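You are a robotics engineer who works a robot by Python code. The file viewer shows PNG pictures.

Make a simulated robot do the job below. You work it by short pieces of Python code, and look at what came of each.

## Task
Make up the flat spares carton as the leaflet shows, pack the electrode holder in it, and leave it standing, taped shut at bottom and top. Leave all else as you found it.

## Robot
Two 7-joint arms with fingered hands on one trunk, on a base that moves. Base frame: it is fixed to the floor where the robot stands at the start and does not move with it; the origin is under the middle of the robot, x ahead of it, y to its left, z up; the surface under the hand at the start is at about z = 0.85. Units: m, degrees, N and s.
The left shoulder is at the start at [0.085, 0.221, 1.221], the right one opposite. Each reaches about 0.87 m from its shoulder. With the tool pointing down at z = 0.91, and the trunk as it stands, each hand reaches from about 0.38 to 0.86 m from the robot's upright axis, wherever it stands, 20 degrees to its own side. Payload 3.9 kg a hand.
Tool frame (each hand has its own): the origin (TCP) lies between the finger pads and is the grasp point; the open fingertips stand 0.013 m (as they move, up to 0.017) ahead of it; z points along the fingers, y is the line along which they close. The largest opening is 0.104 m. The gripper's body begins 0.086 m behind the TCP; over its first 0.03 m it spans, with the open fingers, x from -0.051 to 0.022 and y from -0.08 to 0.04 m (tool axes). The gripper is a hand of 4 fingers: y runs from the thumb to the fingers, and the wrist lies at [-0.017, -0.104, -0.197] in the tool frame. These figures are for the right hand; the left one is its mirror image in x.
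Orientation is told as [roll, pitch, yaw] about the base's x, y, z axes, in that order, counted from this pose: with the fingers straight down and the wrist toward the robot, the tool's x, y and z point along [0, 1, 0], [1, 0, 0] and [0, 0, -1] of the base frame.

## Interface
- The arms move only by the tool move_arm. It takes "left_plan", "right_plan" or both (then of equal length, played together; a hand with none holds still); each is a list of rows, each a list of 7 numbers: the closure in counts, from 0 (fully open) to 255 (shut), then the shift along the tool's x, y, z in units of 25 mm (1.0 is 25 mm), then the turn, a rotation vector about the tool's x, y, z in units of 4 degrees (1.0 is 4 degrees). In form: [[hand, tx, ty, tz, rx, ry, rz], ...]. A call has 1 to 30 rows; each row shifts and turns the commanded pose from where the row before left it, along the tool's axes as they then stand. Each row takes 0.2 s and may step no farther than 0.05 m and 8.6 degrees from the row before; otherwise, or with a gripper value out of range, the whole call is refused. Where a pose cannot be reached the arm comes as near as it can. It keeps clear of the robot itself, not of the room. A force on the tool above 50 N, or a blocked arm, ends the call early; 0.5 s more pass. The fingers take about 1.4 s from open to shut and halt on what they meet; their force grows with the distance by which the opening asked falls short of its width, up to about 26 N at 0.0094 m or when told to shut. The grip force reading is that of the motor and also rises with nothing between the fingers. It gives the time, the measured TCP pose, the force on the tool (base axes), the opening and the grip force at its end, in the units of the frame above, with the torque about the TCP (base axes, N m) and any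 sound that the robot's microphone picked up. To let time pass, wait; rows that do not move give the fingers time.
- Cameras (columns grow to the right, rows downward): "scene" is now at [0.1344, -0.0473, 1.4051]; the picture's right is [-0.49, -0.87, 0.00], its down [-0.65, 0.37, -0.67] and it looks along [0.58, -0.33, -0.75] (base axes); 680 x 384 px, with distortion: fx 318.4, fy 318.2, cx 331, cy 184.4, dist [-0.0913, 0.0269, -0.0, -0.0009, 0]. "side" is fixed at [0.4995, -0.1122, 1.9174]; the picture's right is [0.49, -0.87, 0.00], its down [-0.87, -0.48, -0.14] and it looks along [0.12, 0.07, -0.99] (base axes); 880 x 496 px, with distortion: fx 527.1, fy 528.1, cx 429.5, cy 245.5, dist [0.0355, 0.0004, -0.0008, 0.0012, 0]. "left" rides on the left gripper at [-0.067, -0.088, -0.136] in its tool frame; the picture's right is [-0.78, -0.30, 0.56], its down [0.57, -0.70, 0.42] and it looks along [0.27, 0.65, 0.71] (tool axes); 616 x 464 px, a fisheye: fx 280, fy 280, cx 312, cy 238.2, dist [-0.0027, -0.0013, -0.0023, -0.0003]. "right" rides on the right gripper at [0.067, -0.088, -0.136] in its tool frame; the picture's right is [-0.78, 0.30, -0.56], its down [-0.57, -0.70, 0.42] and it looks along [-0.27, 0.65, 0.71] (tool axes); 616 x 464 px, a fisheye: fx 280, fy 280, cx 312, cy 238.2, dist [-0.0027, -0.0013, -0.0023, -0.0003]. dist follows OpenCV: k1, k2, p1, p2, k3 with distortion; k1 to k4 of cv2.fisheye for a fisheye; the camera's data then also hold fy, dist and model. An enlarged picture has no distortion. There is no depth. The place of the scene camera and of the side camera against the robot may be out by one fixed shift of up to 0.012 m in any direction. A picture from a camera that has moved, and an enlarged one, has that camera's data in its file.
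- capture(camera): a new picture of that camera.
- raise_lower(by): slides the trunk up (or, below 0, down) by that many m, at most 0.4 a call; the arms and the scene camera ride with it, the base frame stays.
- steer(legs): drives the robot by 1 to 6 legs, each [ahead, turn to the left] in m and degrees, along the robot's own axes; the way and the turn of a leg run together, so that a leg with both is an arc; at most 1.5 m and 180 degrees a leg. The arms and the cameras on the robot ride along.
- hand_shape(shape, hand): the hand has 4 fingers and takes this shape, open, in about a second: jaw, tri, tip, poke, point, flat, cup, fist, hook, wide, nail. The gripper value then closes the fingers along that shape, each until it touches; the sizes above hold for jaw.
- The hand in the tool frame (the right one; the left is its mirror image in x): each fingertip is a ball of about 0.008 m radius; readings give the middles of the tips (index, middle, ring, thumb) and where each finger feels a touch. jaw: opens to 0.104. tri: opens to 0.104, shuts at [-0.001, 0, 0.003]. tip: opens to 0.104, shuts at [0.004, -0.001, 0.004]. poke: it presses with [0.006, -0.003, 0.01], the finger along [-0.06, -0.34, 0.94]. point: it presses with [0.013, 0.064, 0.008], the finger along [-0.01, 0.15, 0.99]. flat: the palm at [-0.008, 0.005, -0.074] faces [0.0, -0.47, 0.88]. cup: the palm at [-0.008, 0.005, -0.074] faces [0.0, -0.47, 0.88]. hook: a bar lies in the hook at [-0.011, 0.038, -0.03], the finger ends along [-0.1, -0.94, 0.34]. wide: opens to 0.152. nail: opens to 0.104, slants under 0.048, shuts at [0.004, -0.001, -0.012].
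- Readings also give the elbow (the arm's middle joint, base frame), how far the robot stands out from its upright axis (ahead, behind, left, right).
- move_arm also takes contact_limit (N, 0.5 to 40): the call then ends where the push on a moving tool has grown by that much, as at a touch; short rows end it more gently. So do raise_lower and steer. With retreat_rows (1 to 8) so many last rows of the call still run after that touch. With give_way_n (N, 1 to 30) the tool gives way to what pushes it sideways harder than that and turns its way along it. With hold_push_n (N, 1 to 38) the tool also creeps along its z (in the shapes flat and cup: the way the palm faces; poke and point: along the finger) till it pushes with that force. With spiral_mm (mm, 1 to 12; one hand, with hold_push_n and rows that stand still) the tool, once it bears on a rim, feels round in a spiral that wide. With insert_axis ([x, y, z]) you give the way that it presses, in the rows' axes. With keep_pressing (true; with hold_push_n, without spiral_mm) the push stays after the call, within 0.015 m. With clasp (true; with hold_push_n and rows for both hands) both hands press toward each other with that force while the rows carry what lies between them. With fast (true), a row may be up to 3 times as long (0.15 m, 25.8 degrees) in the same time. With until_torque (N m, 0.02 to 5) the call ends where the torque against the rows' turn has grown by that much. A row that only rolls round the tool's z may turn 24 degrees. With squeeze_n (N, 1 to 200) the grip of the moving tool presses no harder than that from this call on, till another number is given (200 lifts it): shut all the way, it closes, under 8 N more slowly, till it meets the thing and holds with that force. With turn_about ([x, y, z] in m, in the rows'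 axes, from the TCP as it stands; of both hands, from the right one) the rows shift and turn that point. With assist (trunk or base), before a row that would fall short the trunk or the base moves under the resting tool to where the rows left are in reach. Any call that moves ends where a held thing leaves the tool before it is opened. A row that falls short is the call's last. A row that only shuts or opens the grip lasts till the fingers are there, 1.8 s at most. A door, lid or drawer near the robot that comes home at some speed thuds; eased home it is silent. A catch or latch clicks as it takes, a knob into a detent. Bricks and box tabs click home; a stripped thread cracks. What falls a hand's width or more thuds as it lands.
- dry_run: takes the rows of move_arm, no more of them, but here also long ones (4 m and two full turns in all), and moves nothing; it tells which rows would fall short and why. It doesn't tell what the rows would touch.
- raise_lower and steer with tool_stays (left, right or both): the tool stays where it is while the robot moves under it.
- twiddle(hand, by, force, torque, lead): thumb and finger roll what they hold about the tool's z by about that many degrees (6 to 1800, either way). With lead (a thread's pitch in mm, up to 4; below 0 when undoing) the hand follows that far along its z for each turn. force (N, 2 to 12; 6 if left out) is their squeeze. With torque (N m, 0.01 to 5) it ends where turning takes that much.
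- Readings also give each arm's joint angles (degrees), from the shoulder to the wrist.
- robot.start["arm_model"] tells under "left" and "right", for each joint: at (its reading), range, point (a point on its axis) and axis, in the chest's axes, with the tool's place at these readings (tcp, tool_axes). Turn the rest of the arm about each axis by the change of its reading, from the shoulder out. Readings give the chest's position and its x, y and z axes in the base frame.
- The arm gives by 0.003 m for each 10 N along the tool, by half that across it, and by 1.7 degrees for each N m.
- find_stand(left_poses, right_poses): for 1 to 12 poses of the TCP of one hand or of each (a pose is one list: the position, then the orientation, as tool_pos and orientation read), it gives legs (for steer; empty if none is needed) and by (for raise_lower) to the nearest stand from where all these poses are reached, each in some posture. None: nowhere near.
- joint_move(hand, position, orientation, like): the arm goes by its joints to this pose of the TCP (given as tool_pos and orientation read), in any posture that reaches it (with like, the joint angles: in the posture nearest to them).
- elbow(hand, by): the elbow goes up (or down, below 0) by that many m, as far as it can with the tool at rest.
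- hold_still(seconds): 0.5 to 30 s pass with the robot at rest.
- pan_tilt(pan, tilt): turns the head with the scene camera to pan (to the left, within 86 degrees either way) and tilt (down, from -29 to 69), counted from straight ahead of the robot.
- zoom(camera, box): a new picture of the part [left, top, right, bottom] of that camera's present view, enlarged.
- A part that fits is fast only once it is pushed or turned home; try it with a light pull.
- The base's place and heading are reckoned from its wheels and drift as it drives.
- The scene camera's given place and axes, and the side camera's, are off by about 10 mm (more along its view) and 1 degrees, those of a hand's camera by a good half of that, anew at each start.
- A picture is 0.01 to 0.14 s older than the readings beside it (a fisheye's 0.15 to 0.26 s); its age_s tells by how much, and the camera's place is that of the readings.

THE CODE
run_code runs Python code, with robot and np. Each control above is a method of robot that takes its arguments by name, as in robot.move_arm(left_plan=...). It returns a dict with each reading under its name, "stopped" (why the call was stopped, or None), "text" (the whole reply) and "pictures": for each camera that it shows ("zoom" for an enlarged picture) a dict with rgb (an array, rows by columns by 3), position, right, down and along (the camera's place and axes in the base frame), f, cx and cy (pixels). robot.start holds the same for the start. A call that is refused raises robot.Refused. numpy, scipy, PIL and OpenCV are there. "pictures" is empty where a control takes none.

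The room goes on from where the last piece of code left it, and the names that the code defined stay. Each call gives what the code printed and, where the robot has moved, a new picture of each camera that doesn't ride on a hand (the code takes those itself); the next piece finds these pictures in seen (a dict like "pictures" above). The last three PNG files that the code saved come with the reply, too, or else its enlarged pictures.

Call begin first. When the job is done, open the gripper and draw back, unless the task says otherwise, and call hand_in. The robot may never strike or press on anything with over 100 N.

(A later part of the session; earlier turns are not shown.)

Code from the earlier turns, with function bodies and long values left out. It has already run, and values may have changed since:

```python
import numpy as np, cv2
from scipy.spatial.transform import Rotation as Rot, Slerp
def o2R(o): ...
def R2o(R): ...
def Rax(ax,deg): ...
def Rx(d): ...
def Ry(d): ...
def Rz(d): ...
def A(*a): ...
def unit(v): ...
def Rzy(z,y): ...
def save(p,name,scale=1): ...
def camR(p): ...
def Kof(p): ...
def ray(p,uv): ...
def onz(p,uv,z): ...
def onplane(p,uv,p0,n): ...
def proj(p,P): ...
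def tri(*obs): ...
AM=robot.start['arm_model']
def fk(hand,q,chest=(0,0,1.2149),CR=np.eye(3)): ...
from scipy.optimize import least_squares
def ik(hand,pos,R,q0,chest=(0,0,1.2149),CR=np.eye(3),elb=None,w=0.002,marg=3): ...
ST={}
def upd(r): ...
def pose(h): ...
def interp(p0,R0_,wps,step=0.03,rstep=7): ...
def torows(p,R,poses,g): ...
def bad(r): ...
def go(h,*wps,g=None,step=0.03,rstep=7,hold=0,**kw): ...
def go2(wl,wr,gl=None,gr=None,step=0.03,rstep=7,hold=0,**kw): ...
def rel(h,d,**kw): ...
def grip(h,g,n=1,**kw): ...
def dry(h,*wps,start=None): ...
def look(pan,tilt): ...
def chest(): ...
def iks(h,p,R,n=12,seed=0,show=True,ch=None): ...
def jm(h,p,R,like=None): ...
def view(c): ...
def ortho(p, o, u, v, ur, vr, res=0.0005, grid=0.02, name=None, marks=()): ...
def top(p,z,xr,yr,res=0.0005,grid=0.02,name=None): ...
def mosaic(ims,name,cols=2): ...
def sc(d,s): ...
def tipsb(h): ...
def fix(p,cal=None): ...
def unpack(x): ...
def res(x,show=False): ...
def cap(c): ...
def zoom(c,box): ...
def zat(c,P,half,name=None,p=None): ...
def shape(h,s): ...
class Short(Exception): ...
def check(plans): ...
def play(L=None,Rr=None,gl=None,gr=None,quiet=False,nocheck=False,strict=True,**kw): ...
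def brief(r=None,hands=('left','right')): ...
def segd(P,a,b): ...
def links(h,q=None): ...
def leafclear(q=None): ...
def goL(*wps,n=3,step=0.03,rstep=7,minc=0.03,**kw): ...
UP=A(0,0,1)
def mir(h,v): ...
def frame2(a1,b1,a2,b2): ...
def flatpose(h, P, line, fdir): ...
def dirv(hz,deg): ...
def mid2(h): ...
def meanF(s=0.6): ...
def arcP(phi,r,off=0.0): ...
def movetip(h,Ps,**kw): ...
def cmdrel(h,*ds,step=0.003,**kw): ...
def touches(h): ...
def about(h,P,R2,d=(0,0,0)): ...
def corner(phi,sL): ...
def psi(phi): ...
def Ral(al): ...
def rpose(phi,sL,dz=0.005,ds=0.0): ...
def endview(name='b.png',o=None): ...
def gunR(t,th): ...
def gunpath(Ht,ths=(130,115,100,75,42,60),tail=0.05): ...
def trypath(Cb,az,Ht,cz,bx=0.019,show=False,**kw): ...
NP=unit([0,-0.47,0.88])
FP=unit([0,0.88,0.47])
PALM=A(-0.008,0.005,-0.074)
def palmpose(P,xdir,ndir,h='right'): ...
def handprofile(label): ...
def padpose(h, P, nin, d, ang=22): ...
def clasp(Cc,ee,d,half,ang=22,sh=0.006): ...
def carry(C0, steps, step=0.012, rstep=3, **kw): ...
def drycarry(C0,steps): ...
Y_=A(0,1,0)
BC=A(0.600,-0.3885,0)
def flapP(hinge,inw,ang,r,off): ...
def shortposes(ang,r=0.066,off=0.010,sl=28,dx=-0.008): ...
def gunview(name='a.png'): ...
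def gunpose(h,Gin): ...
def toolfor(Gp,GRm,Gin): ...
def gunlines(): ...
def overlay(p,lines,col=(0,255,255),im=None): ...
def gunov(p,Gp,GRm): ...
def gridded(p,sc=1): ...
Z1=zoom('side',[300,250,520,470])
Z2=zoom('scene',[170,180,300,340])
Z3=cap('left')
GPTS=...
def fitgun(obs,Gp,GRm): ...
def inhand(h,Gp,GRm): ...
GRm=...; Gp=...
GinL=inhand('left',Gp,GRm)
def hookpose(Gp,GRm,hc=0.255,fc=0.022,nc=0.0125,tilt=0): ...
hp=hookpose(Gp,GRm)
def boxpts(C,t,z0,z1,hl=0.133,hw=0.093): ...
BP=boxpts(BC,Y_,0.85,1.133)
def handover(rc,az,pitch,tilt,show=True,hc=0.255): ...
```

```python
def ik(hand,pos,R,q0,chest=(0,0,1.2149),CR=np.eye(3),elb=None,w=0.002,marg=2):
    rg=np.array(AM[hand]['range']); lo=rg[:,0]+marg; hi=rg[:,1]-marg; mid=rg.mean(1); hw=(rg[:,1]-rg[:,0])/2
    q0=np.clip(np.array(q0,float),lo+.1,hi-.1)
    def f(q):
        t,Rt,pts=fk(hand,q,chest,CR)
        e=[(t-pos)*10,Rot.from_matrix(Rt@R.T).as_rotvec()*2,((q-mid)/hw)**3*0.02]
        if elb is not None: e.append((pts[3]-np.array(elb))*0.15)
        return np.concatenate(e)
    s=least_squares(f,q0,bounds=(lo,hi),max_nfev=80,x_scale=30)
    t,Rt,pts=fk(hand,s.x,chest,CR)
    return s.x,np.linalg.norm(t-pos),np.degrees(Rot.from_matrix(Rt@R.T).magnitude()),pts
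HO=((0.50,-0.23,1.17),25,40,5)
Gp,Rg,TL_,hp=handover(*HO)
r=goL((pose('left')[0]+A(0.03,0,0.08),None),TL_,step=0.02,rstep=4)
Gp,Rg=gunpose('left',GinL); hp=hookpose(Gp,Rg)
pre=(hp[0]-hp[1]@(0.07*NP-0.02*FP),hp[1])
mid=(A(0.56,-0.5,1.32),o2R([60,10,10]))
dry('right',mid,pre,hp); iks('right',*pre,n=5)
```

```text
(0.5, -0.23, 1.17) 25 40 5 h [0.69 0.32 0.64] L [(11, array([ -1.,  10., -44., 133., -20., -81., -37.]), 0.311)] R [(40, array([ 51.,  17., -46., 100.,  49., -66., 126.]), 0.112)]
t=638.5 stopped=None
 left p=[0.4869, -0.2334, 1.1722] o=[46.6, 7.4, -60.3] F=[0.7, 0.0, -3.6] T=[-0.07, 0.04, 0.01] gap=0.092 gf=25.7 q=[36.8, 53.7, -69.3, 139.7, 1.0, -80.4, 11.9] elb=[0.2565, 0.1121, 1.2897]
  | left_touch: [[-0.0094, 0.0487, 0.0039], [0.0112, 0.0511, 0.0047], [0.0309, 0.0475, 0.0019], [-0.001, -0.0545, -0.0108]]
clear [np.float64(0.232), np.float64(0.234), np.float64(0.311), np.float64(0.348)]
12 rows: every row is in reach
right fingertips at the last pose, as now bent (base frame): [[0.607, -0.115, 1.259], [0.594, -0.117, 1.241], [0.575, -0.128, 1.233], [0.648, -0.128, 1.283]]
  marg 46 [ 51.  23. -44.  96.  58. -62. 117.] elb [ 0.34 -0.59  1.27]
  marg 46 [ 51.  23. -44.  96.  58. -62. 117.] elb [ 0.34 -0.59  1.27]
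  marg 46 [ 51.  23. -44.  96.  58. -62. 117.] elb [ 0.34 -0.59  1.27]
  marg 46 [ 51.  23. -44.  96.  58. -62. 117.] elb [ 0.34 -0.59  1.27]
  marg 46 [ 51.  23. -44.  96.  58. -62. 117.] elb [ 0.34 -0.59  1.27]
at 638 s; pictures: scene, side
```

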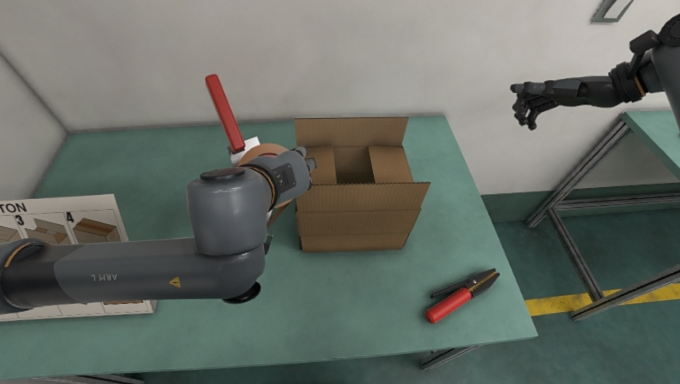

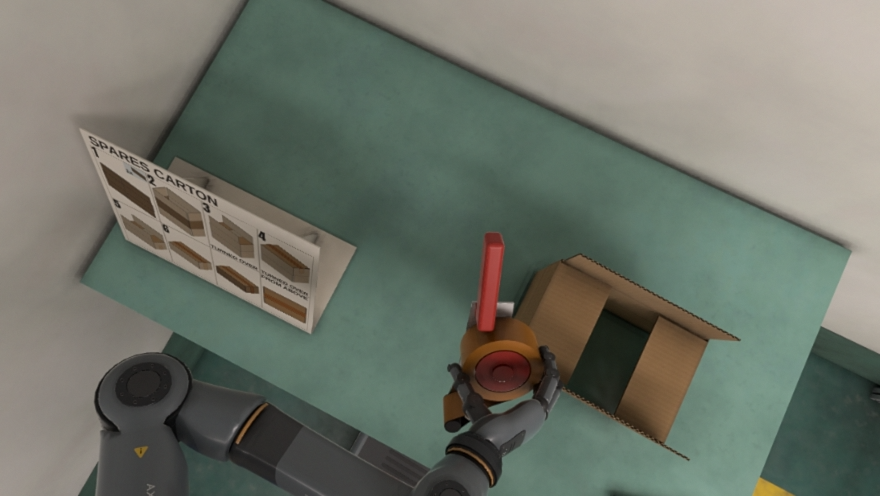

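```python
print(meanF()['left_torque'])
r=goL((pose('left')[0]+A(-0.01,0.035,0.05),None),step=0.01); r=meanF(); print(r['left_torque'])
Gp,Rg=gunpose('left',GinL)
Z1=zat('side',Gp+Rg@A(0.15,0.04,0),200); Z2=zat('scene',Gp+Rg@A(0.19,0.04,0),170); Z3=cap('left')
save(gunov(dict(Z1,rgb=gridded(Z1)),Gp,Rg),'a.png'); save(gunov(dict(Z2,rgb=gridded(Z2)),Gp,Rg),'b.png'); save(gunov(dict(Z3,rgb=gridded(Z3)),Gp,Rg),'c.png')
```

```text
meanF L [0.17, 0.02, -3.98] R [0.02, -0.08, -0.15] touch [[-0.0101, 0.0491, 0.0044], [0.0114, 0.0521, 0.0045], [0.0306, 0.047, 0.0021], [-0.0006, -0.054, -0.011]] None
[-0.06, 0.06, 0.0]
t=642.1 stopped=None
 left p=[0.4775, -0.2002, 1.2213] o=[46.9, 7.7, -60.3] F=[-0.2, 0.3, -4.1] T=[-0.1, 0.1, 0.0] gap=0.0989 gf=26.0 q=[7.9, 24.9, -41.2, 143.9, -7.3, -90.6, -29.1] elb=[0.1486, 0.0152, 1.1613]
  | left_touch: [[-0.0099, 0.049, 0.0038], [0.01, 0.0528, 0.0051], [0.0315, 0.0469, 0.0018], [-0.0007, -0.054, -0.0109]]
clear [np.float64(0.265), np.float64(0.27), np.float64(0.303), np.float64(0.348)]
meanF L [-0.1, -0.01, -4.2] R [-0.41, -0.09, 0.07] touch [[-0.0101, 0.0485, 0.0039], [0.0111, 0.0538, 0.0045], [0.0302, 0.0466, 0.0016], [-0.0012, -0.0541, -0.0114]] None
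[-0.09, 0.07, -0.02]
at 643 s; pictures: scene, side, a.png, b.png, c.png
```

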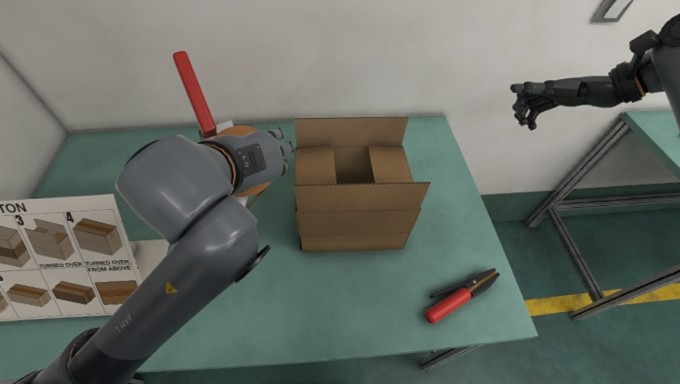

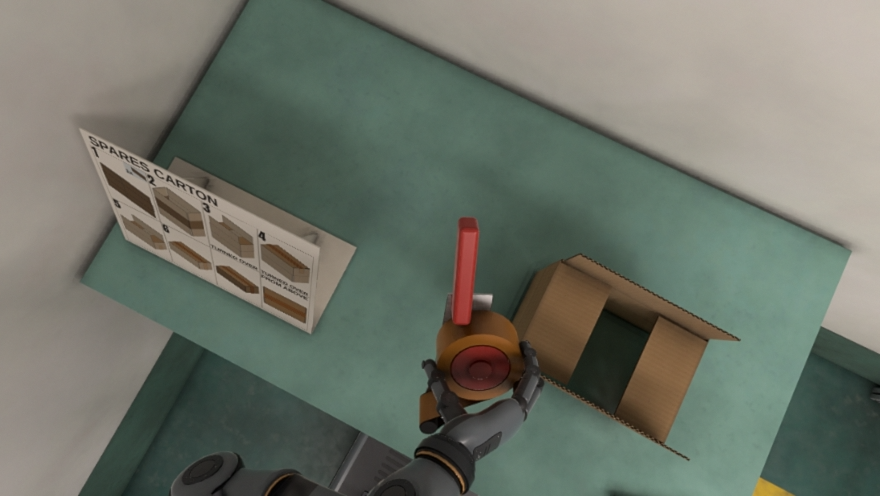

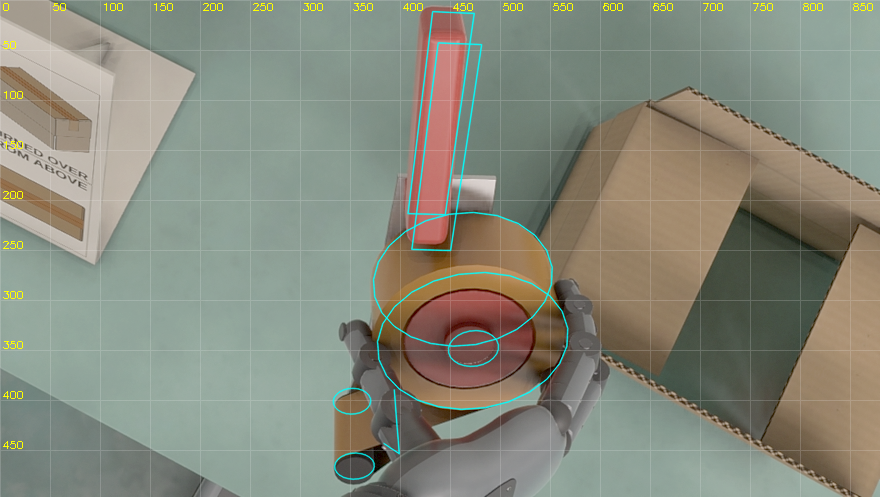

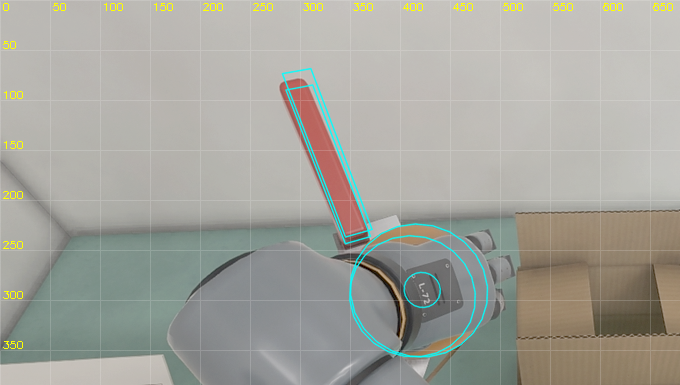

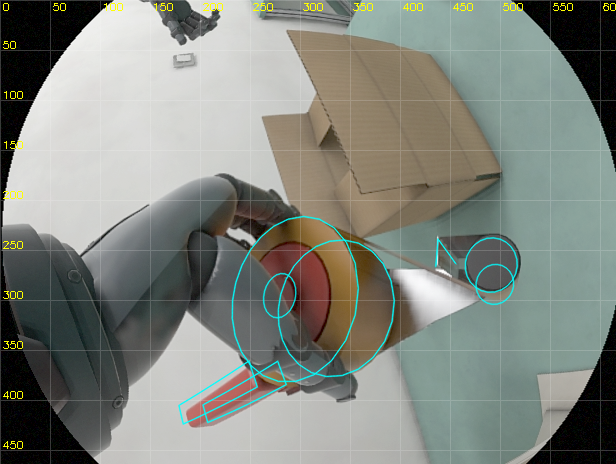

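```python
Gp,Rg=fitgun([(Z1,dict(rt=(354,465),he=(447,33),hb=(438,8),hf=(425,243),pc=(496,176),hub=(470,343))),(Z2,dict(he=(294,81),hf=(352,238),pc=(396,215))),(Z3,dict(rt=(493,262),bt=(437,235),he=(187,417)))],Gp,Rg)
GinL=inhand('left',Gp,Rg)
hp=hookpose(Gp,Rg,0.255,0.018)
pre=(hp[0]-hp[1]@(0.075*NP-0.0*FP),hp[1])
mid=(A(0.58,-0.48,1.36),o2R([60,10,10]))
r=go('right',mid,(pre[0]-hp[1]@(0.04*NP),pre[1]),pre)
upd(robot.hold_still(seconds=0.5))
save(gunov(cap('right'),Gp,Rg),'a.png'); zat('side',Gp+Rg@A(0.22,0.04,0),170,'b.png')
```

```text
resid mm [0.8 0.9 2.6 0.5 2.3 0.4 2.6 3.3 0.9 0.5 1.5 2.9] shift [ 0.0005 -0.0013 -0.003 ] rot(gun axes) [-1.6 -1.5 -1.2]
t=648.4 stopped=None
 right p=[0.602, -0.1292, 1.308] o=[62.1, 44.8, -10.5] F=[0.6, 0.6, -0.2] T=[0.01, 0.0, -0.01] gap=0.0399 gf=0.0 q=[54.0, 16.0, -38.7, 97.5, 53.6, -73.4, 120.8] elb=[0.3558, -0.5505, 1.2789]
  | left_touch: [[-0.0103, 0.049, 0.0042], [0.0111, 0.0524, 0.0047], [0.0306, 0.0471, 0.002], [-0.0009, -0.0539, -0.0097]]
at 649 s; pictures: scene, side, a.png, b.png
```

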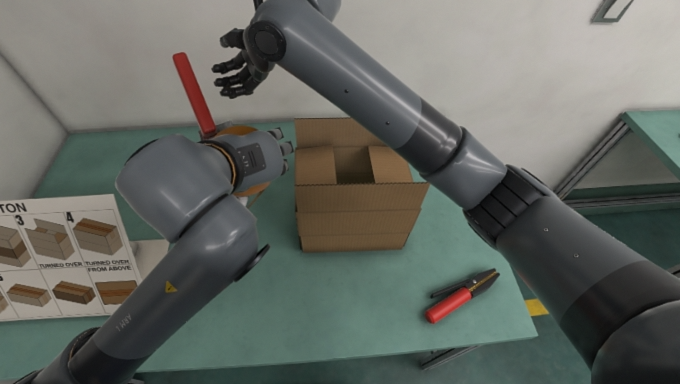

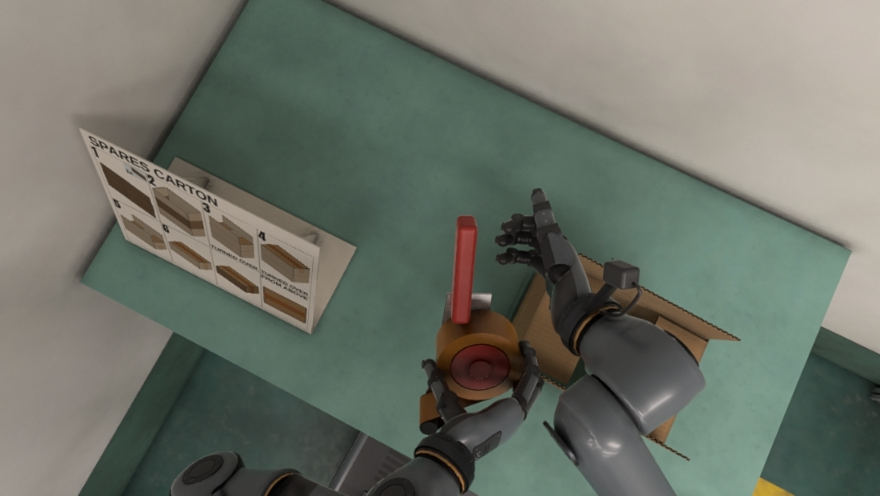

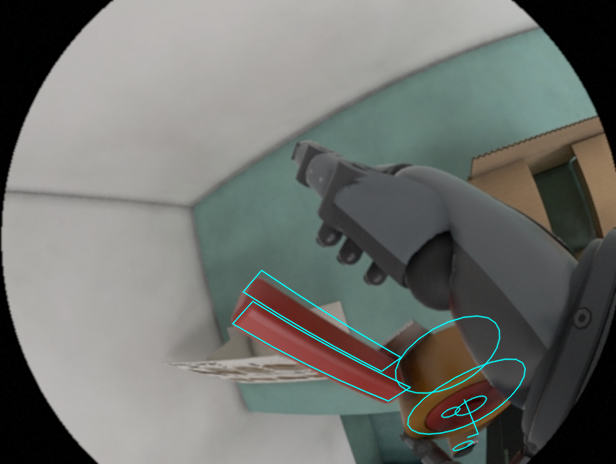

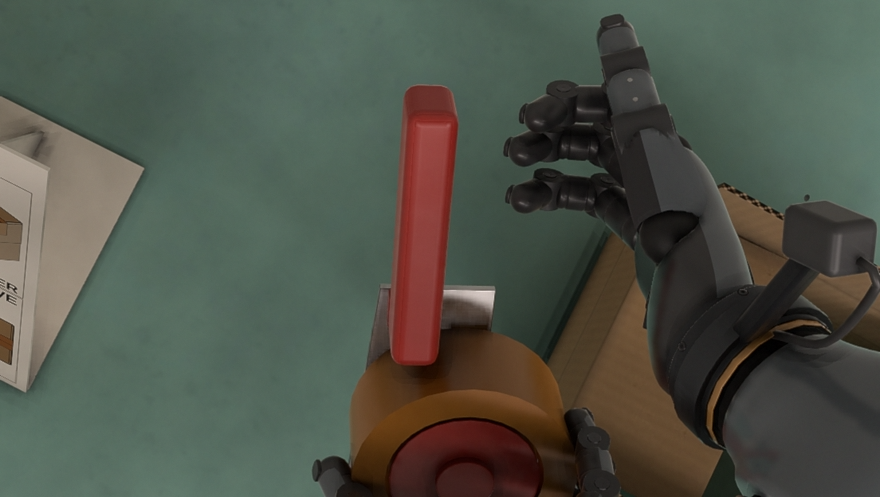

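```python
def ptouch(h='right'):
    t=ST.get(h+'_touch') if (h+'_touch') in ST['text'] else None
    if not t: return None
    P=mir(h,PALM); return [None if x is None else [round(float(v),3) for v in(x[0]-P[0],(x-P)@FP,(x-P)@NP)] for x in t]
def ptips(h='right'):
    T=np.array(ST[h+'_fingertips'])-mir(h,PALM); return np.c_[T[:,0],T@FP,T@NP].round(3).tolist()
n_=hp[1]@NP
r=go('right',(hp[0]-0.03*n_,hp[1]),step=0.008,contact_limit=3)
r=go('right',(hp[0]+0.008*n_,hp[1]),step=0.003,contact_limit=2.5); print((pose('right')[0]-hp[0])@n_,ptouch())
zat('side',Gp+Rg@A(0.24,0.04,0),110,'a.png')
```

```text
t=651.2 stopped=None
 right p=[0.5844, -0.0876, 1.3058] o=[61.9, 44.9, -11.0] F=[0.9, 0.2, 0.6] T=[0.04, 0.01, -0.03] gap=0.0399 gf=0.0 q=[56.1, 12.1, -42.7, 96.2, 49.9, -72.1, 125.9] elb=[0.3584, -0.5297, 1.2834]
  | left_touch: [[-0.0103, 0.0488, 0.0044], [0.0108, 0.0519, 0.0051], [0.0307, 0.047, 0.002], [-0.0005, -0.0541, -0.0101]]
t=654.2 stopped=stopped in row 13 (right hand): the force on the tool changed by as much as was asked; the commanded pose now lies on the row's line, as far along as the tool got
 right p=[0.5684, -0.0624, 1.3082] o=[62.1, 44.8, -10.8] F=[1.3, -0.3, 0.5] T=[0.0, 0.01, 0.02] gap=0.0399 gf=0.0 q=[59.4, 11.5, -46.9, 95.4, 49.7, -69.8, 130.7] elb=[0.3631, -0.5216, 1.2967]
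  | left_touch: [[-0.0098, 0.049, 0.0038], [0.0109, 0.0517, 0.0049], [0.0315, 0.0464, 0.0015], [-0.0033, -0.0539, -0.0101]]
  | right_touch: [-, -, -, [0.0311, 0.0069, -0.0587]]
0.00016219398952278016 [None, None, None, [0.039, 0.009, 0.013]]
at 654 s; pictures: scene, side, a.png
```

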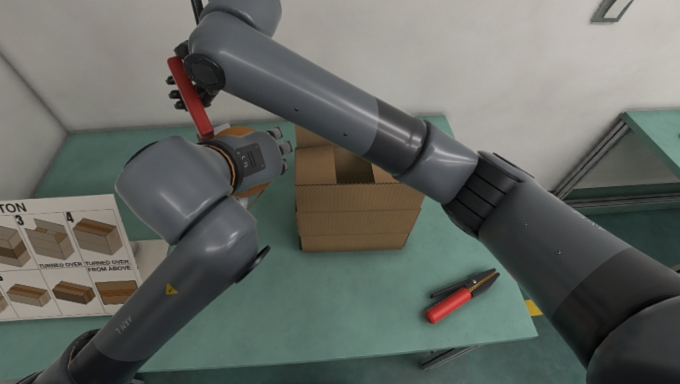

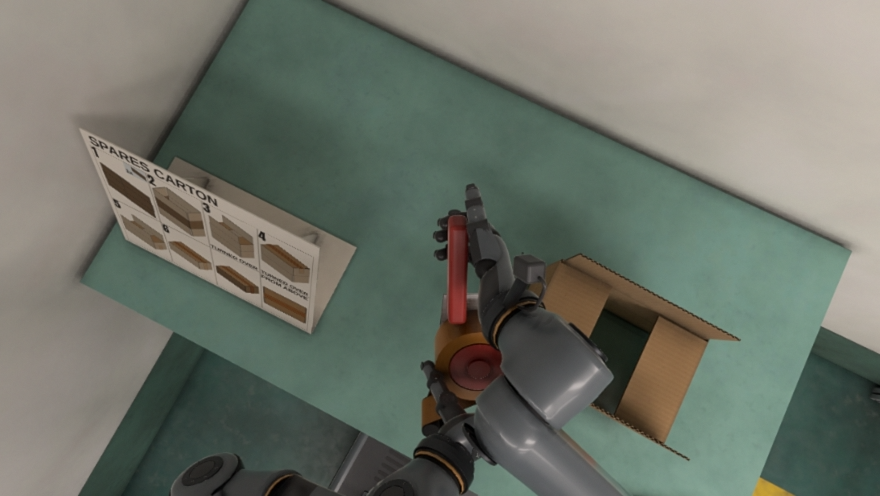

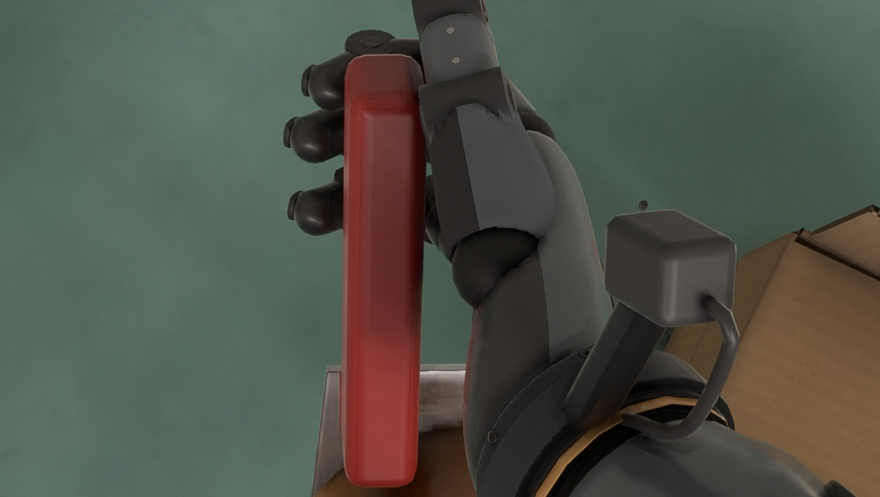

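```python
h_=hp[1][:,0]
r=cmdrel('right',-0.008*n_,0.007*h_,quiet=True)
r=cmdrel('right',0.022*n_,step=0.002,contact_limit=2.5); print((pose('right')[0]-hp[0])@n_,ptouch())
zat('side',Gp+Rg@A(0.24,0.04,0),110,'a.png')
r=grip('right',255,n=3,squeeze_n=200); r=meanF(1); print(ptouch(),ptips(),r['right_gripper_force'],r['left_torque'],r['right_torque'])
zat('side',Gp+Rg@A(0.24,0.04,0),110,'b.png'); save(cap('right'),'c.png')
```

```text
t=659.7 stopped=stopped in row 11 (right hand): the force on the tool changed by as much as was asked; the commanded pose now lies on the row's line, as far along as the tool got
 right p=[0.5683, -0.049, 1.3112] o=[61.6, 44.4, -10.8] F=[1.1, -0.4, 0.0] T=[-0.01, -0.05, 0.04] gap=0.0399 gf=0.0 q=[62.8, 12.0, -49.7, 93.8, 51.3, -67.5, 132.8] elb=[0.3699, -0.5184, 1.3129]
  | left_touch: [[-0.0104, 0.0486, 0.0034], [0.0112, 0.0526, 0.005], [0.0308, 0.0455, 0.002], [-0.0023, -0.0537, -0.0107]]
  | right_touch: [[0.0128, 0.0436, -0.0484], -, [-0.0355, 0.0413, -0.0528], [0.025, 0.0134, -0.0638]]
0.01213993870032403 [[0.021, 0.046, 0.004], None, [-0.027, 0.042, 0.002], [0.033, 0.012, 0.005]]
t=660.8 stopped=None
 right p=[0.5692, -0.0488, 1.3111] o=[61.6, 44.3, -11.0] F=[2.7, -2.4, -0.7] T=[-0.07, -0.08, 0.14] gap=0.0273 gf=26.1 q=[62.8, 12.1, -49.7, 93.8, 51.4, -67.5, 132.6] elb=[0.3702, -0.5155, 1.3132]
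  | left_mean force: [-1.62, 1.54, -3.78]
  | left_touch: [[-0.01, 0.0485, 0.0038], [0.0107, 0.0514, 0.0047], [0.031, 0.0459, 0.0018], [-0.0016, -0.0542, -0.0099]]
  | right_mean force: [1.66, -1.23, -0.06]
  | right_touch: [[0.011, 0.028, -0.0293], [-0.0119, 0.0388, -0.0504], [-0.0355, 0.0367, -0.0517], [0.0247, 0.0084, -0.0642]]
meanF L [-3.41, 1.8, -3.42] R [3.31, -1.76, 0.34] touch [[-0.0097, 0.0489, 0.0042], [0.011, 0.0518, 0.005], [0.0311, 0.046, 0.0033], [-0.0034, -0.0541, -0.0098]] [[0.0105, 0.0242, -0.0293], [-0.0108, 0.0346, -0.0498], [-0.0339, 0.0337, -0.0524], [0.0239, 0.0058, -0.0641]]
[[0.019, 0.038, 0.03], [-0.003, 0.038, 0.007], [-0.026, 0.035, 0.006], [0.032, 0.005, 0.008]] [[0.017, 0.032, 0.037], [-0.003, 0.023, 0.034], [-0.023, 0.027, 0.036], [0.059, 0.051, 0.01]] 25.7 [-0.01, -0.17, 0.53] [-0.12, -0.17, 0.22]
at 662 s; pictures: scene, side, a.png, b.png, c.png
```

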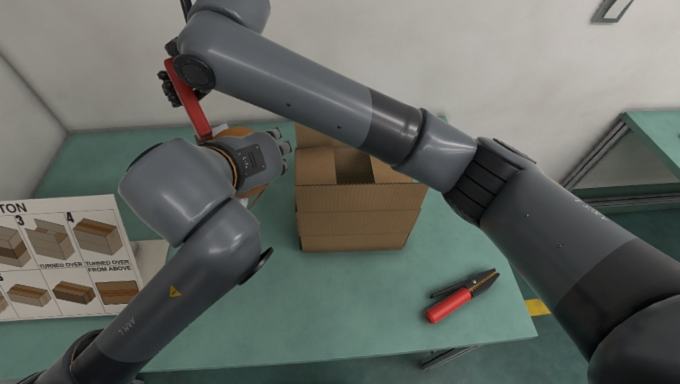

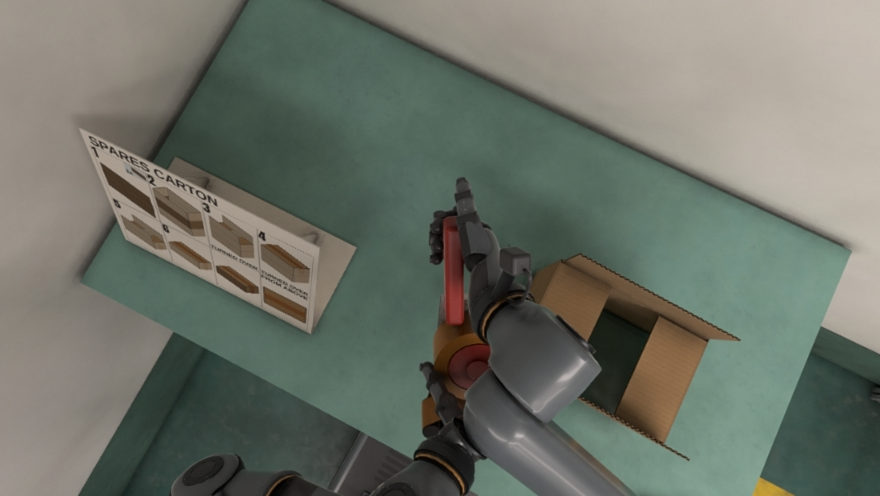

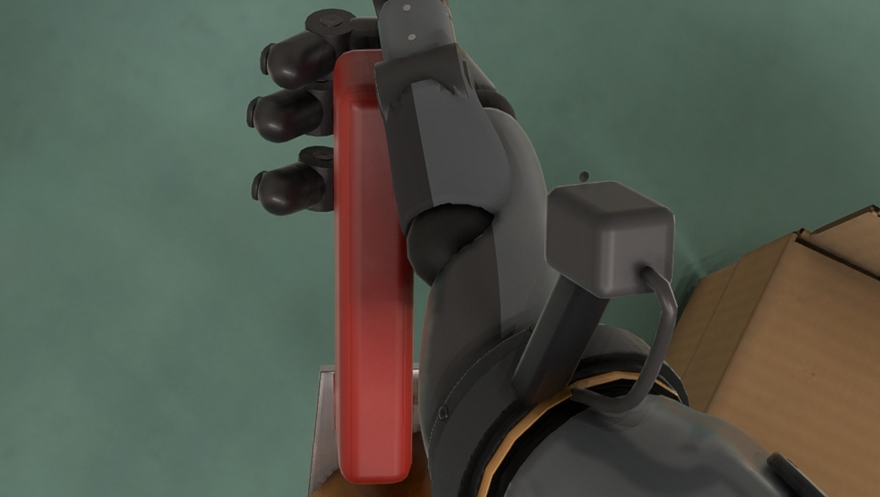

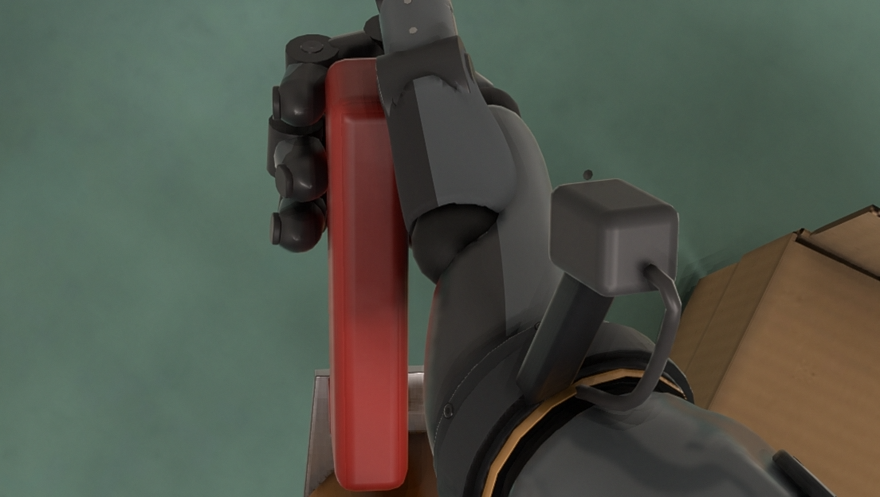

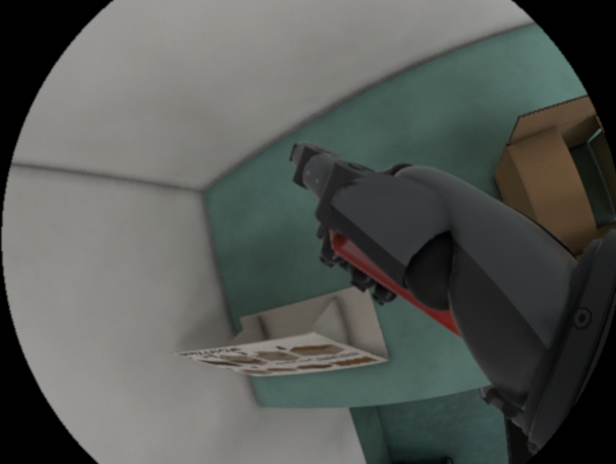

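```python
def wrench(h,P,n=3):
    Fs=[];Ts=[]
    for i in range(n):
        r=upd(robot.hold_still(seconds=0.5)); Fs.append(r[h+'_mean force']); Ts.append(r[h+'_torque'])
    F=np.mean(Fs,0); T=np.mean(Ts,0); return F,T+np.cross(pose(h)[0]-P,F)
def gripP(): p,R=pose('right'); return p+R@(PALM+0.021*FP+0.017*NP)
def swing(axis,angs):
    P=gripP(); pl,Rl=pose('left'); Rr_=pose('right')[1]; B=np.array([Rr_[:,0],Rr_@FP,Rr_@NP])
    for a in angs:
        Q=Rax(axis,a); go('left',(P+Q@(pl-P),Q@Rl),step=0.004,rstep=1.5,quiet=True)
        F,T=wrench('right',P,2); print(a,'F',(B@F).round(1),'T(x,f,n)',(B@T).round(2),ptouch())
Rr_=pose('right')[1]
swing(Rr_@FP,[0,4,8,4,0,-4,-8,0])
```

```text
0 F [ 2.9  2.3 -3. ] T(x,f,n) [-0.18  0.03 -0.21] [[0.02, 0.035, 0.009], [-0.002, 0.02, 0.029], [-0.026, 0.034, 0.006], [0.032, 0.002, 0.009]]
4 F [ 4.3  3.4 -0.8] T(x,f,n) [-0.22  0.51 -0.24] [[0.02, 0.033, 0.009], [-0.003, 0.019, 0.03], [-0.023, 0.021, 0.03], [0.031, 0.001, 0.008]]
8 F [6.4 4.2 0.9] T(x,f,n) [-0.24  0.84 -0.14] [[0.02, 0.033, 0.007], [-0.003, 0.018, 0.029], [-0.022, 0.02, 0.03], [0.03, -0.0, 0.006]]
4 F [ 6.1  4.  -1.2] T(x,f,n) [-0.25  0.2  -0.17] [[0.02, 0.032, 0.008], [-0.003, 0.016, 0.03], [-0.023, 0.017, 0.029], [0.03, -0.001, 0.007]]
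0 F [ 5.2  3.2 -3.6] T(x,f,n) [-0.35 -0.35 -0.16] [[0.018, 0.02, 0.03], [-0.003, 0.015, 0.029], [-0.026, 0.032, 0.007], [0.03, -0.002, 0.007]]
-4 F [ 6.3  4.8 -2.4] T(x,f,n) [-0.05 -0.18 -0.18] [[0.016, 0.012, 0.03], [-0.004, 0.009, 0.027], [-0.026, 0.025, 0.002], [0.032, -0.009, 0.01]]
-8 F [ 7.   5.2 -2.1] T(x,f,n) [-0.05 -0.34 -0.22] [[0.016, 0.005, 0.029], [-0.001, 0.003, 0.026], [-0.025, 0.021, -0.001], [0.03, -0.01, 0.008]]
0 F [5.4 4.4 2.1] T(x,f,n) [ 0.16  1.   -0.3 ] [[0.017, 0.005, 0.028], [-0.003, 0.003, 0.025], [-0.021, 0.007, 0.025], [0.032, -0.006, 0.008]]
at 680 s; pictures: scene, side
```

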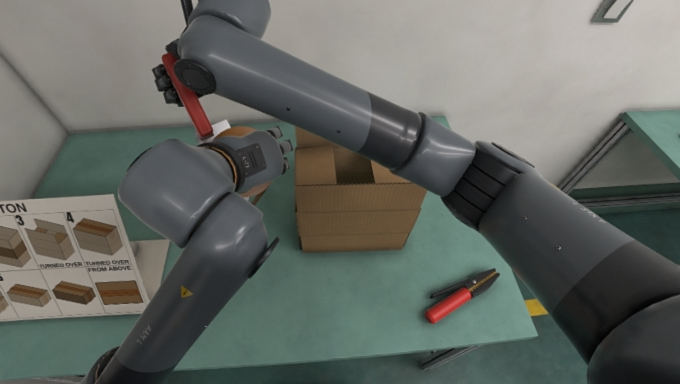

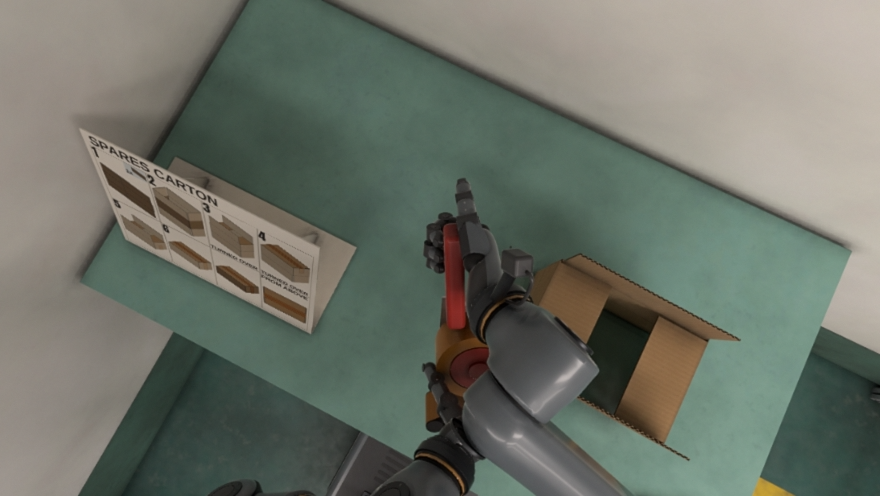

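```python
def relax(n=4,kf=0.0012,kt=4,Ft=np.zeros(3),Tt=np.zeros(3)):
    for i in range(n):
        P=gripP(); F,T=wrench('right',P,2); Rr_=pose('right')[1]; B=np.array([Rr_[:,0],Rr_@FP,Rr_@NP])
        print('F',(B@F).round(1),'T',(B@T).round(2),ptouch())
        F=F-Ft; T=T-Tt; pl,Rl=pose('left'); Q=Rot.from_rotvec(np.radians(-kt*T)).as_matrix()
        go('left',(P+Q@(pl-P)-kf*F,Q@Rl),step=0.004,rstep=1.5,quiet=True)
relax(4)
swing(Rr_@FP,[0,-5,0,5,0]); print(ptips(),ST['right_gripper_force'])
save(cap('left'),'a.png'); zat('side',gripP(),120,'b.png')
```

```text
F [5.  4.5 1.9] T [ 0.18  0.94 -0.32] [[0.016, 0.005, 0.028], [-0.003, 0.002, 0.025], [-0.021, 0.007, 0.024], [0.032, -0.006, 0.008]]
F [ 0.1 -0.  -2.1] T [ 0.28  0.53 -0.27] [[0.016, 0.003, 0.028], [-0.001, 0.0, 0.025], [-0.021, 0.005, 0.022], [0.031, -0.008, 0.009]]
F [ 2.4  1.7 -0.3] T [ 0.1   0.42 -0.22] [[0.016, 0.002, 0.028], [-0.002, -0.0, 0.025], [-0.021, 0.003, 0.022], [0.032, -0.008, 0.009]]
F [-0.5 -0.7 -0.7] T [ 0.17  0.4  -0.23] [[0.015, 0.002, 0.027], [-0.003, -0.001, 0.024], [-0.021, 0.002, 0.02], [0.032, -0.008, 0.007]]
0 F [ 1.   0.8 -0.9] T(x,f,n) [ 0.1   0.17 -0.11] [[0.016, 0.002, 0.027], [-0.002, -0.001, 0.023], [-0.021, 0.001, 0.02], [0.032, -0.008, 0.008]]
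-5 F [ 1.3  0.8 -2.7] T(x,f,n) [ 0.02 -0.46 -0.22] [[0.016, 0.001, 0.027], [-0.002, -0.002, 0.023], [-0.026, 0.015, -0.006], [0.031, -0.01, 0.009]]
0 F [1.8 1.4 1.4] T(x,f,n) [-0.    0.39 -0.24] [[0.016, 0.001, 0.027], [-0.001, -0.003, 0.023], [-0.021, 0.0, 0.018], [0.032, -0.007, 0.008]]
5 F [0.2 0.3 3.4] T(x,f,n) [ 0.09  1.17 -0.35] [[0.015, 0.0, 0.027], [-0.003, -0.002, 0.023], [-0.02, -0.0, 0.021], [0.033, -0.006, 0.008]]
0 F [2.9 2.5 1.3] T(x,f,n) [ 0.03  0.45 -0.2 ] [[0.016, 0.002, 0.027], [-0.001, -0.003, 0.023], [-0.021, 0.001, 0.019], [0.032, -0.007, 0.007]]
[[0.015, 0.001, 0.031], [-0.003, -0.003, 0.028], [-0.022, -0.0, 0.024], [0.058, 0.054, 0.008]] 25.6
at 699 s; pictures: scene, side, a.png, b.png
```

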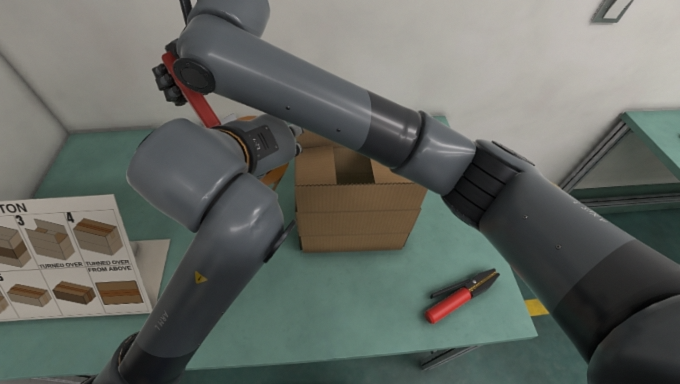

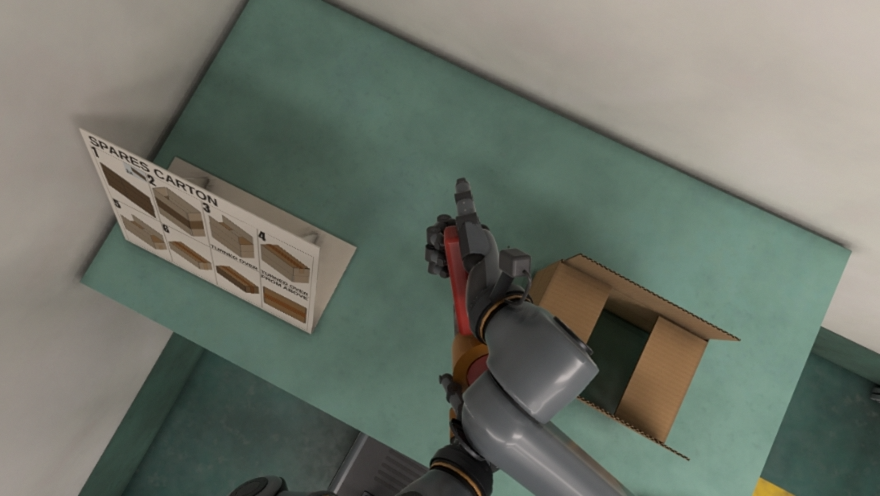

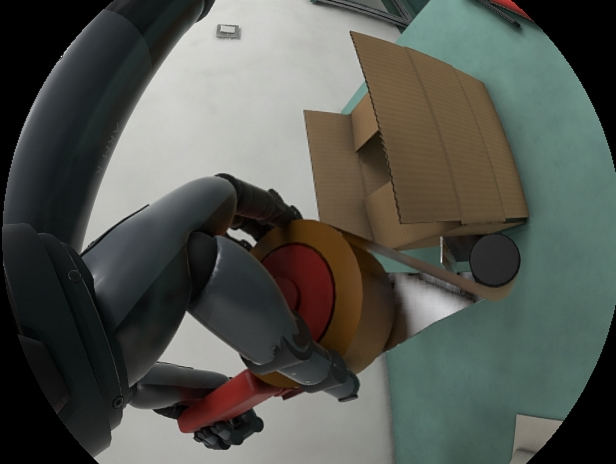

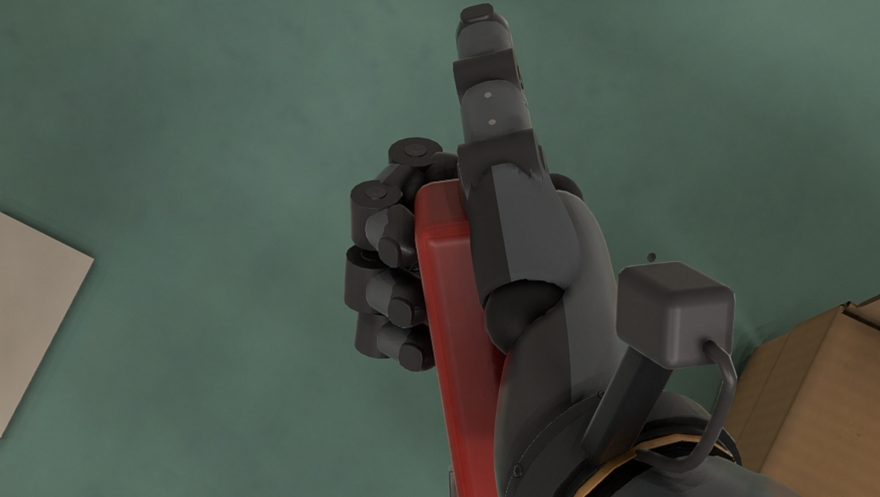

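```python
Rr_=pose('right')[1]
relax(1)
print('in-plane'); swing(Rr_@FP,[-5,-9,-4,0,4,0])
print('about n'); swing(Rr_@NP,[0,5,10,0,-5,-10,0])
print('about x'); swing(Rr_[:,0],[0,6,0,-6,0])
relax(2); print(ptips())
```

```text
F [2.6 2.3 1.6] T [ 0.03  0.41 -0.19] [[0.016, 0.0, 0.026], [-0.002, -0.002, 0.022], [-0.021, 0.0, 0.019], [0.032, -0.008, 0.008]]
in-plane
-5 F [ 0.7  0.2 -5.4] T(x,f,n) [-0.   -0.78 -0.13] [[0.016, 0.002, 0.027], [-0.001, -0.004, 0.022], [-0.021, -0.001, 0.017], [0.03, -0.011, 0.008]]
Traceback (most recent call last):
  File "code89", line 4, in <module>
    print('in-plane'); swing(Rr_@FP,[-5,-9,-4,0,4,0])
                       ~~~~~^^^^^^^^^^^^^^^^^^^^^^^^^
  File "code87", line 11, in swing
    Q=Rax(axis,a); go('left',(P+Q@(pl-P),Q@Rl),step=0.004,rstep=1.5,quiet=True)
                   ~~^^^^^^^^^^^^^^^^^^^^^^^^^^^^^^^^^^^^^^^^^^^^^^^^^^^^^^^^^^
  File "code34", line 19, in play
    if not nocheck: check(PP)
                    ~~~~~^^^^
  File "code34", line 11, in check
    if 'every row is in reach' not in r['text']: raise Short(r['text'].split('\n')[0])
                                                 ^^^^^^^^^^^^^^^^^^^^^^^^^^^^^^^^^^^^^
Short: left hand would fall short: row 4 (row 4: the arm would meet the other arm; short by 0.004 m and 1.0 degrees; the last pose is in reach with the trunk moved by 0.05 m; with assist the robot looks for a place from which the rows are in reach)
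at 703 s; pictures: scene, side
```

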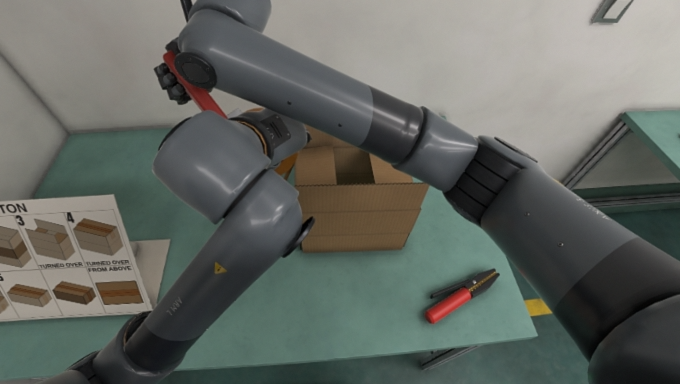

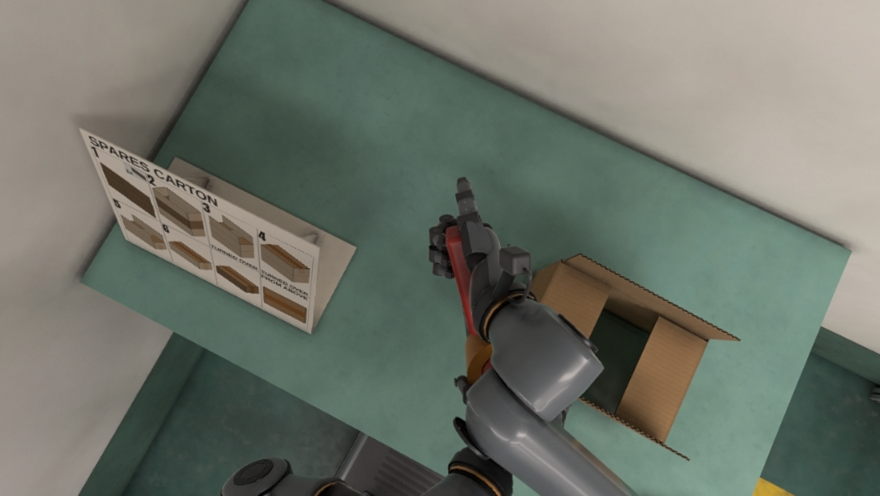

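```python
swing(Rr_@FP,[5])
for nm,ax,an in(('n',Rr_@NP,[5,9,0,-5,-9,0]),('x',Rr_[:,0],[5,0,-5,0])):
    print('about',nm)
    try: swing(ax,an)
    except Short as ex: print(ex)
relax(2); print(ptips())
Gp,Rg=gunpose('left',GinL)
Z3=cap('left'); Z1=zat('side',gripP()+A(-0.04,0,-0.04),170); Z2=zat('scene',gripP()+A(-0.03,0,-0.04),150)
save(gunov(dict(Z1,rgb=gridded(Z1)),Gp,Rg),'a.png'); save(gunov(dict(Z2,rgb=gridded(Z2)),Gp,Rg),'b.png'); save(gunov(dict(Z3,rgb=gridded(Z3)),Gp,Rg),'c.png')
```

```text
5 F [-1.4 -1.  -1.5] T(x,f,n) [ 0.06  0.24 -0.17] [[0.016, 0.0, 0.026], [-0.002, -0.004, 0.022], [-0.021, -0.002, 0.019], [0.032, -0.008, 0.008]]
about n
5 F [ 1.7 -0.3  0. ] T(x,f,n) [-0.08  0.2   0.49] [[0.016, -0.0, 0.028], [-0.002, -0.005, 0.023], [-0.021, -0.004, 0.018], [0.031, -0.011, 0.008]]
left hand would fall short: row 2, 4 (row 2: the arm would meet the other arm; short by 0.003 m and 1.0 degrees; the last pose is in reach with the trunk moved by 0.05 m; with assist the robot looks for a place from which the rows are in reach)
about x
5 F [ 1.4 -0.4  0.4] T(x,f,n) [-0.02  0.15  0.44] [[0.016, 0.0, 0.028], [-0.002, -0.004, 0.023], [-0.022, -0.004, 0.018], [0.029, -0.01, 0.006]]
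0 F [2.8 0.3 0.3] T(x,f,n) [-0.04  0.22  0.41] [[0.016, -0.001, 0.027], [-0.002, -0.004, 0.023], [-0.021, -0.004, 0.018], [0.031, -0.011, 0.007]]
-5 F [3.3 0.5 0.9] T(x,f,n) [-0.39  0.25  0.34] [[0.016, 0.0, 0.026], [-0.002, -0.005, 0.024], [-0.021, -0.004, 0.018], [0.032, -0.005, 0.008]]
0 F [ 2.2  0.6 -1. ] T(x,f,n) [-0.03  0.06  0.28] [[0.016, -0.0, 0.027], [-0.002, -0.004, 0.022], [-0.021, -0.004, 0.018], [0.031, -0.009, 0.007]]
F [ 2.3  0.5 -1.1] T [0.   0.08 0.27] [[0.016, -0.0, 0.026], [-0.002, -0.005, 0.021], [-0.021, -0.004, 0.019], [0.032, -0.009, 0.008]]
F [-0.8 -1.  -2.1] T [ 0.08  0.11 -0.01] [[0.017, -0.0, 0.026], [-0.002, -0.005, 0.023], [-0.021, -0.004, 0.018], [0.031, -0.01, 0.007]]
[[0.015, -0.0, 0.031], [-0.003, -0.005, 0.028], [-0.022, -0.004, 0.023], [0.058, 0.054, 0.008]]
at 720 s; pictures: scene, side, a.png, b.png, c.png
```

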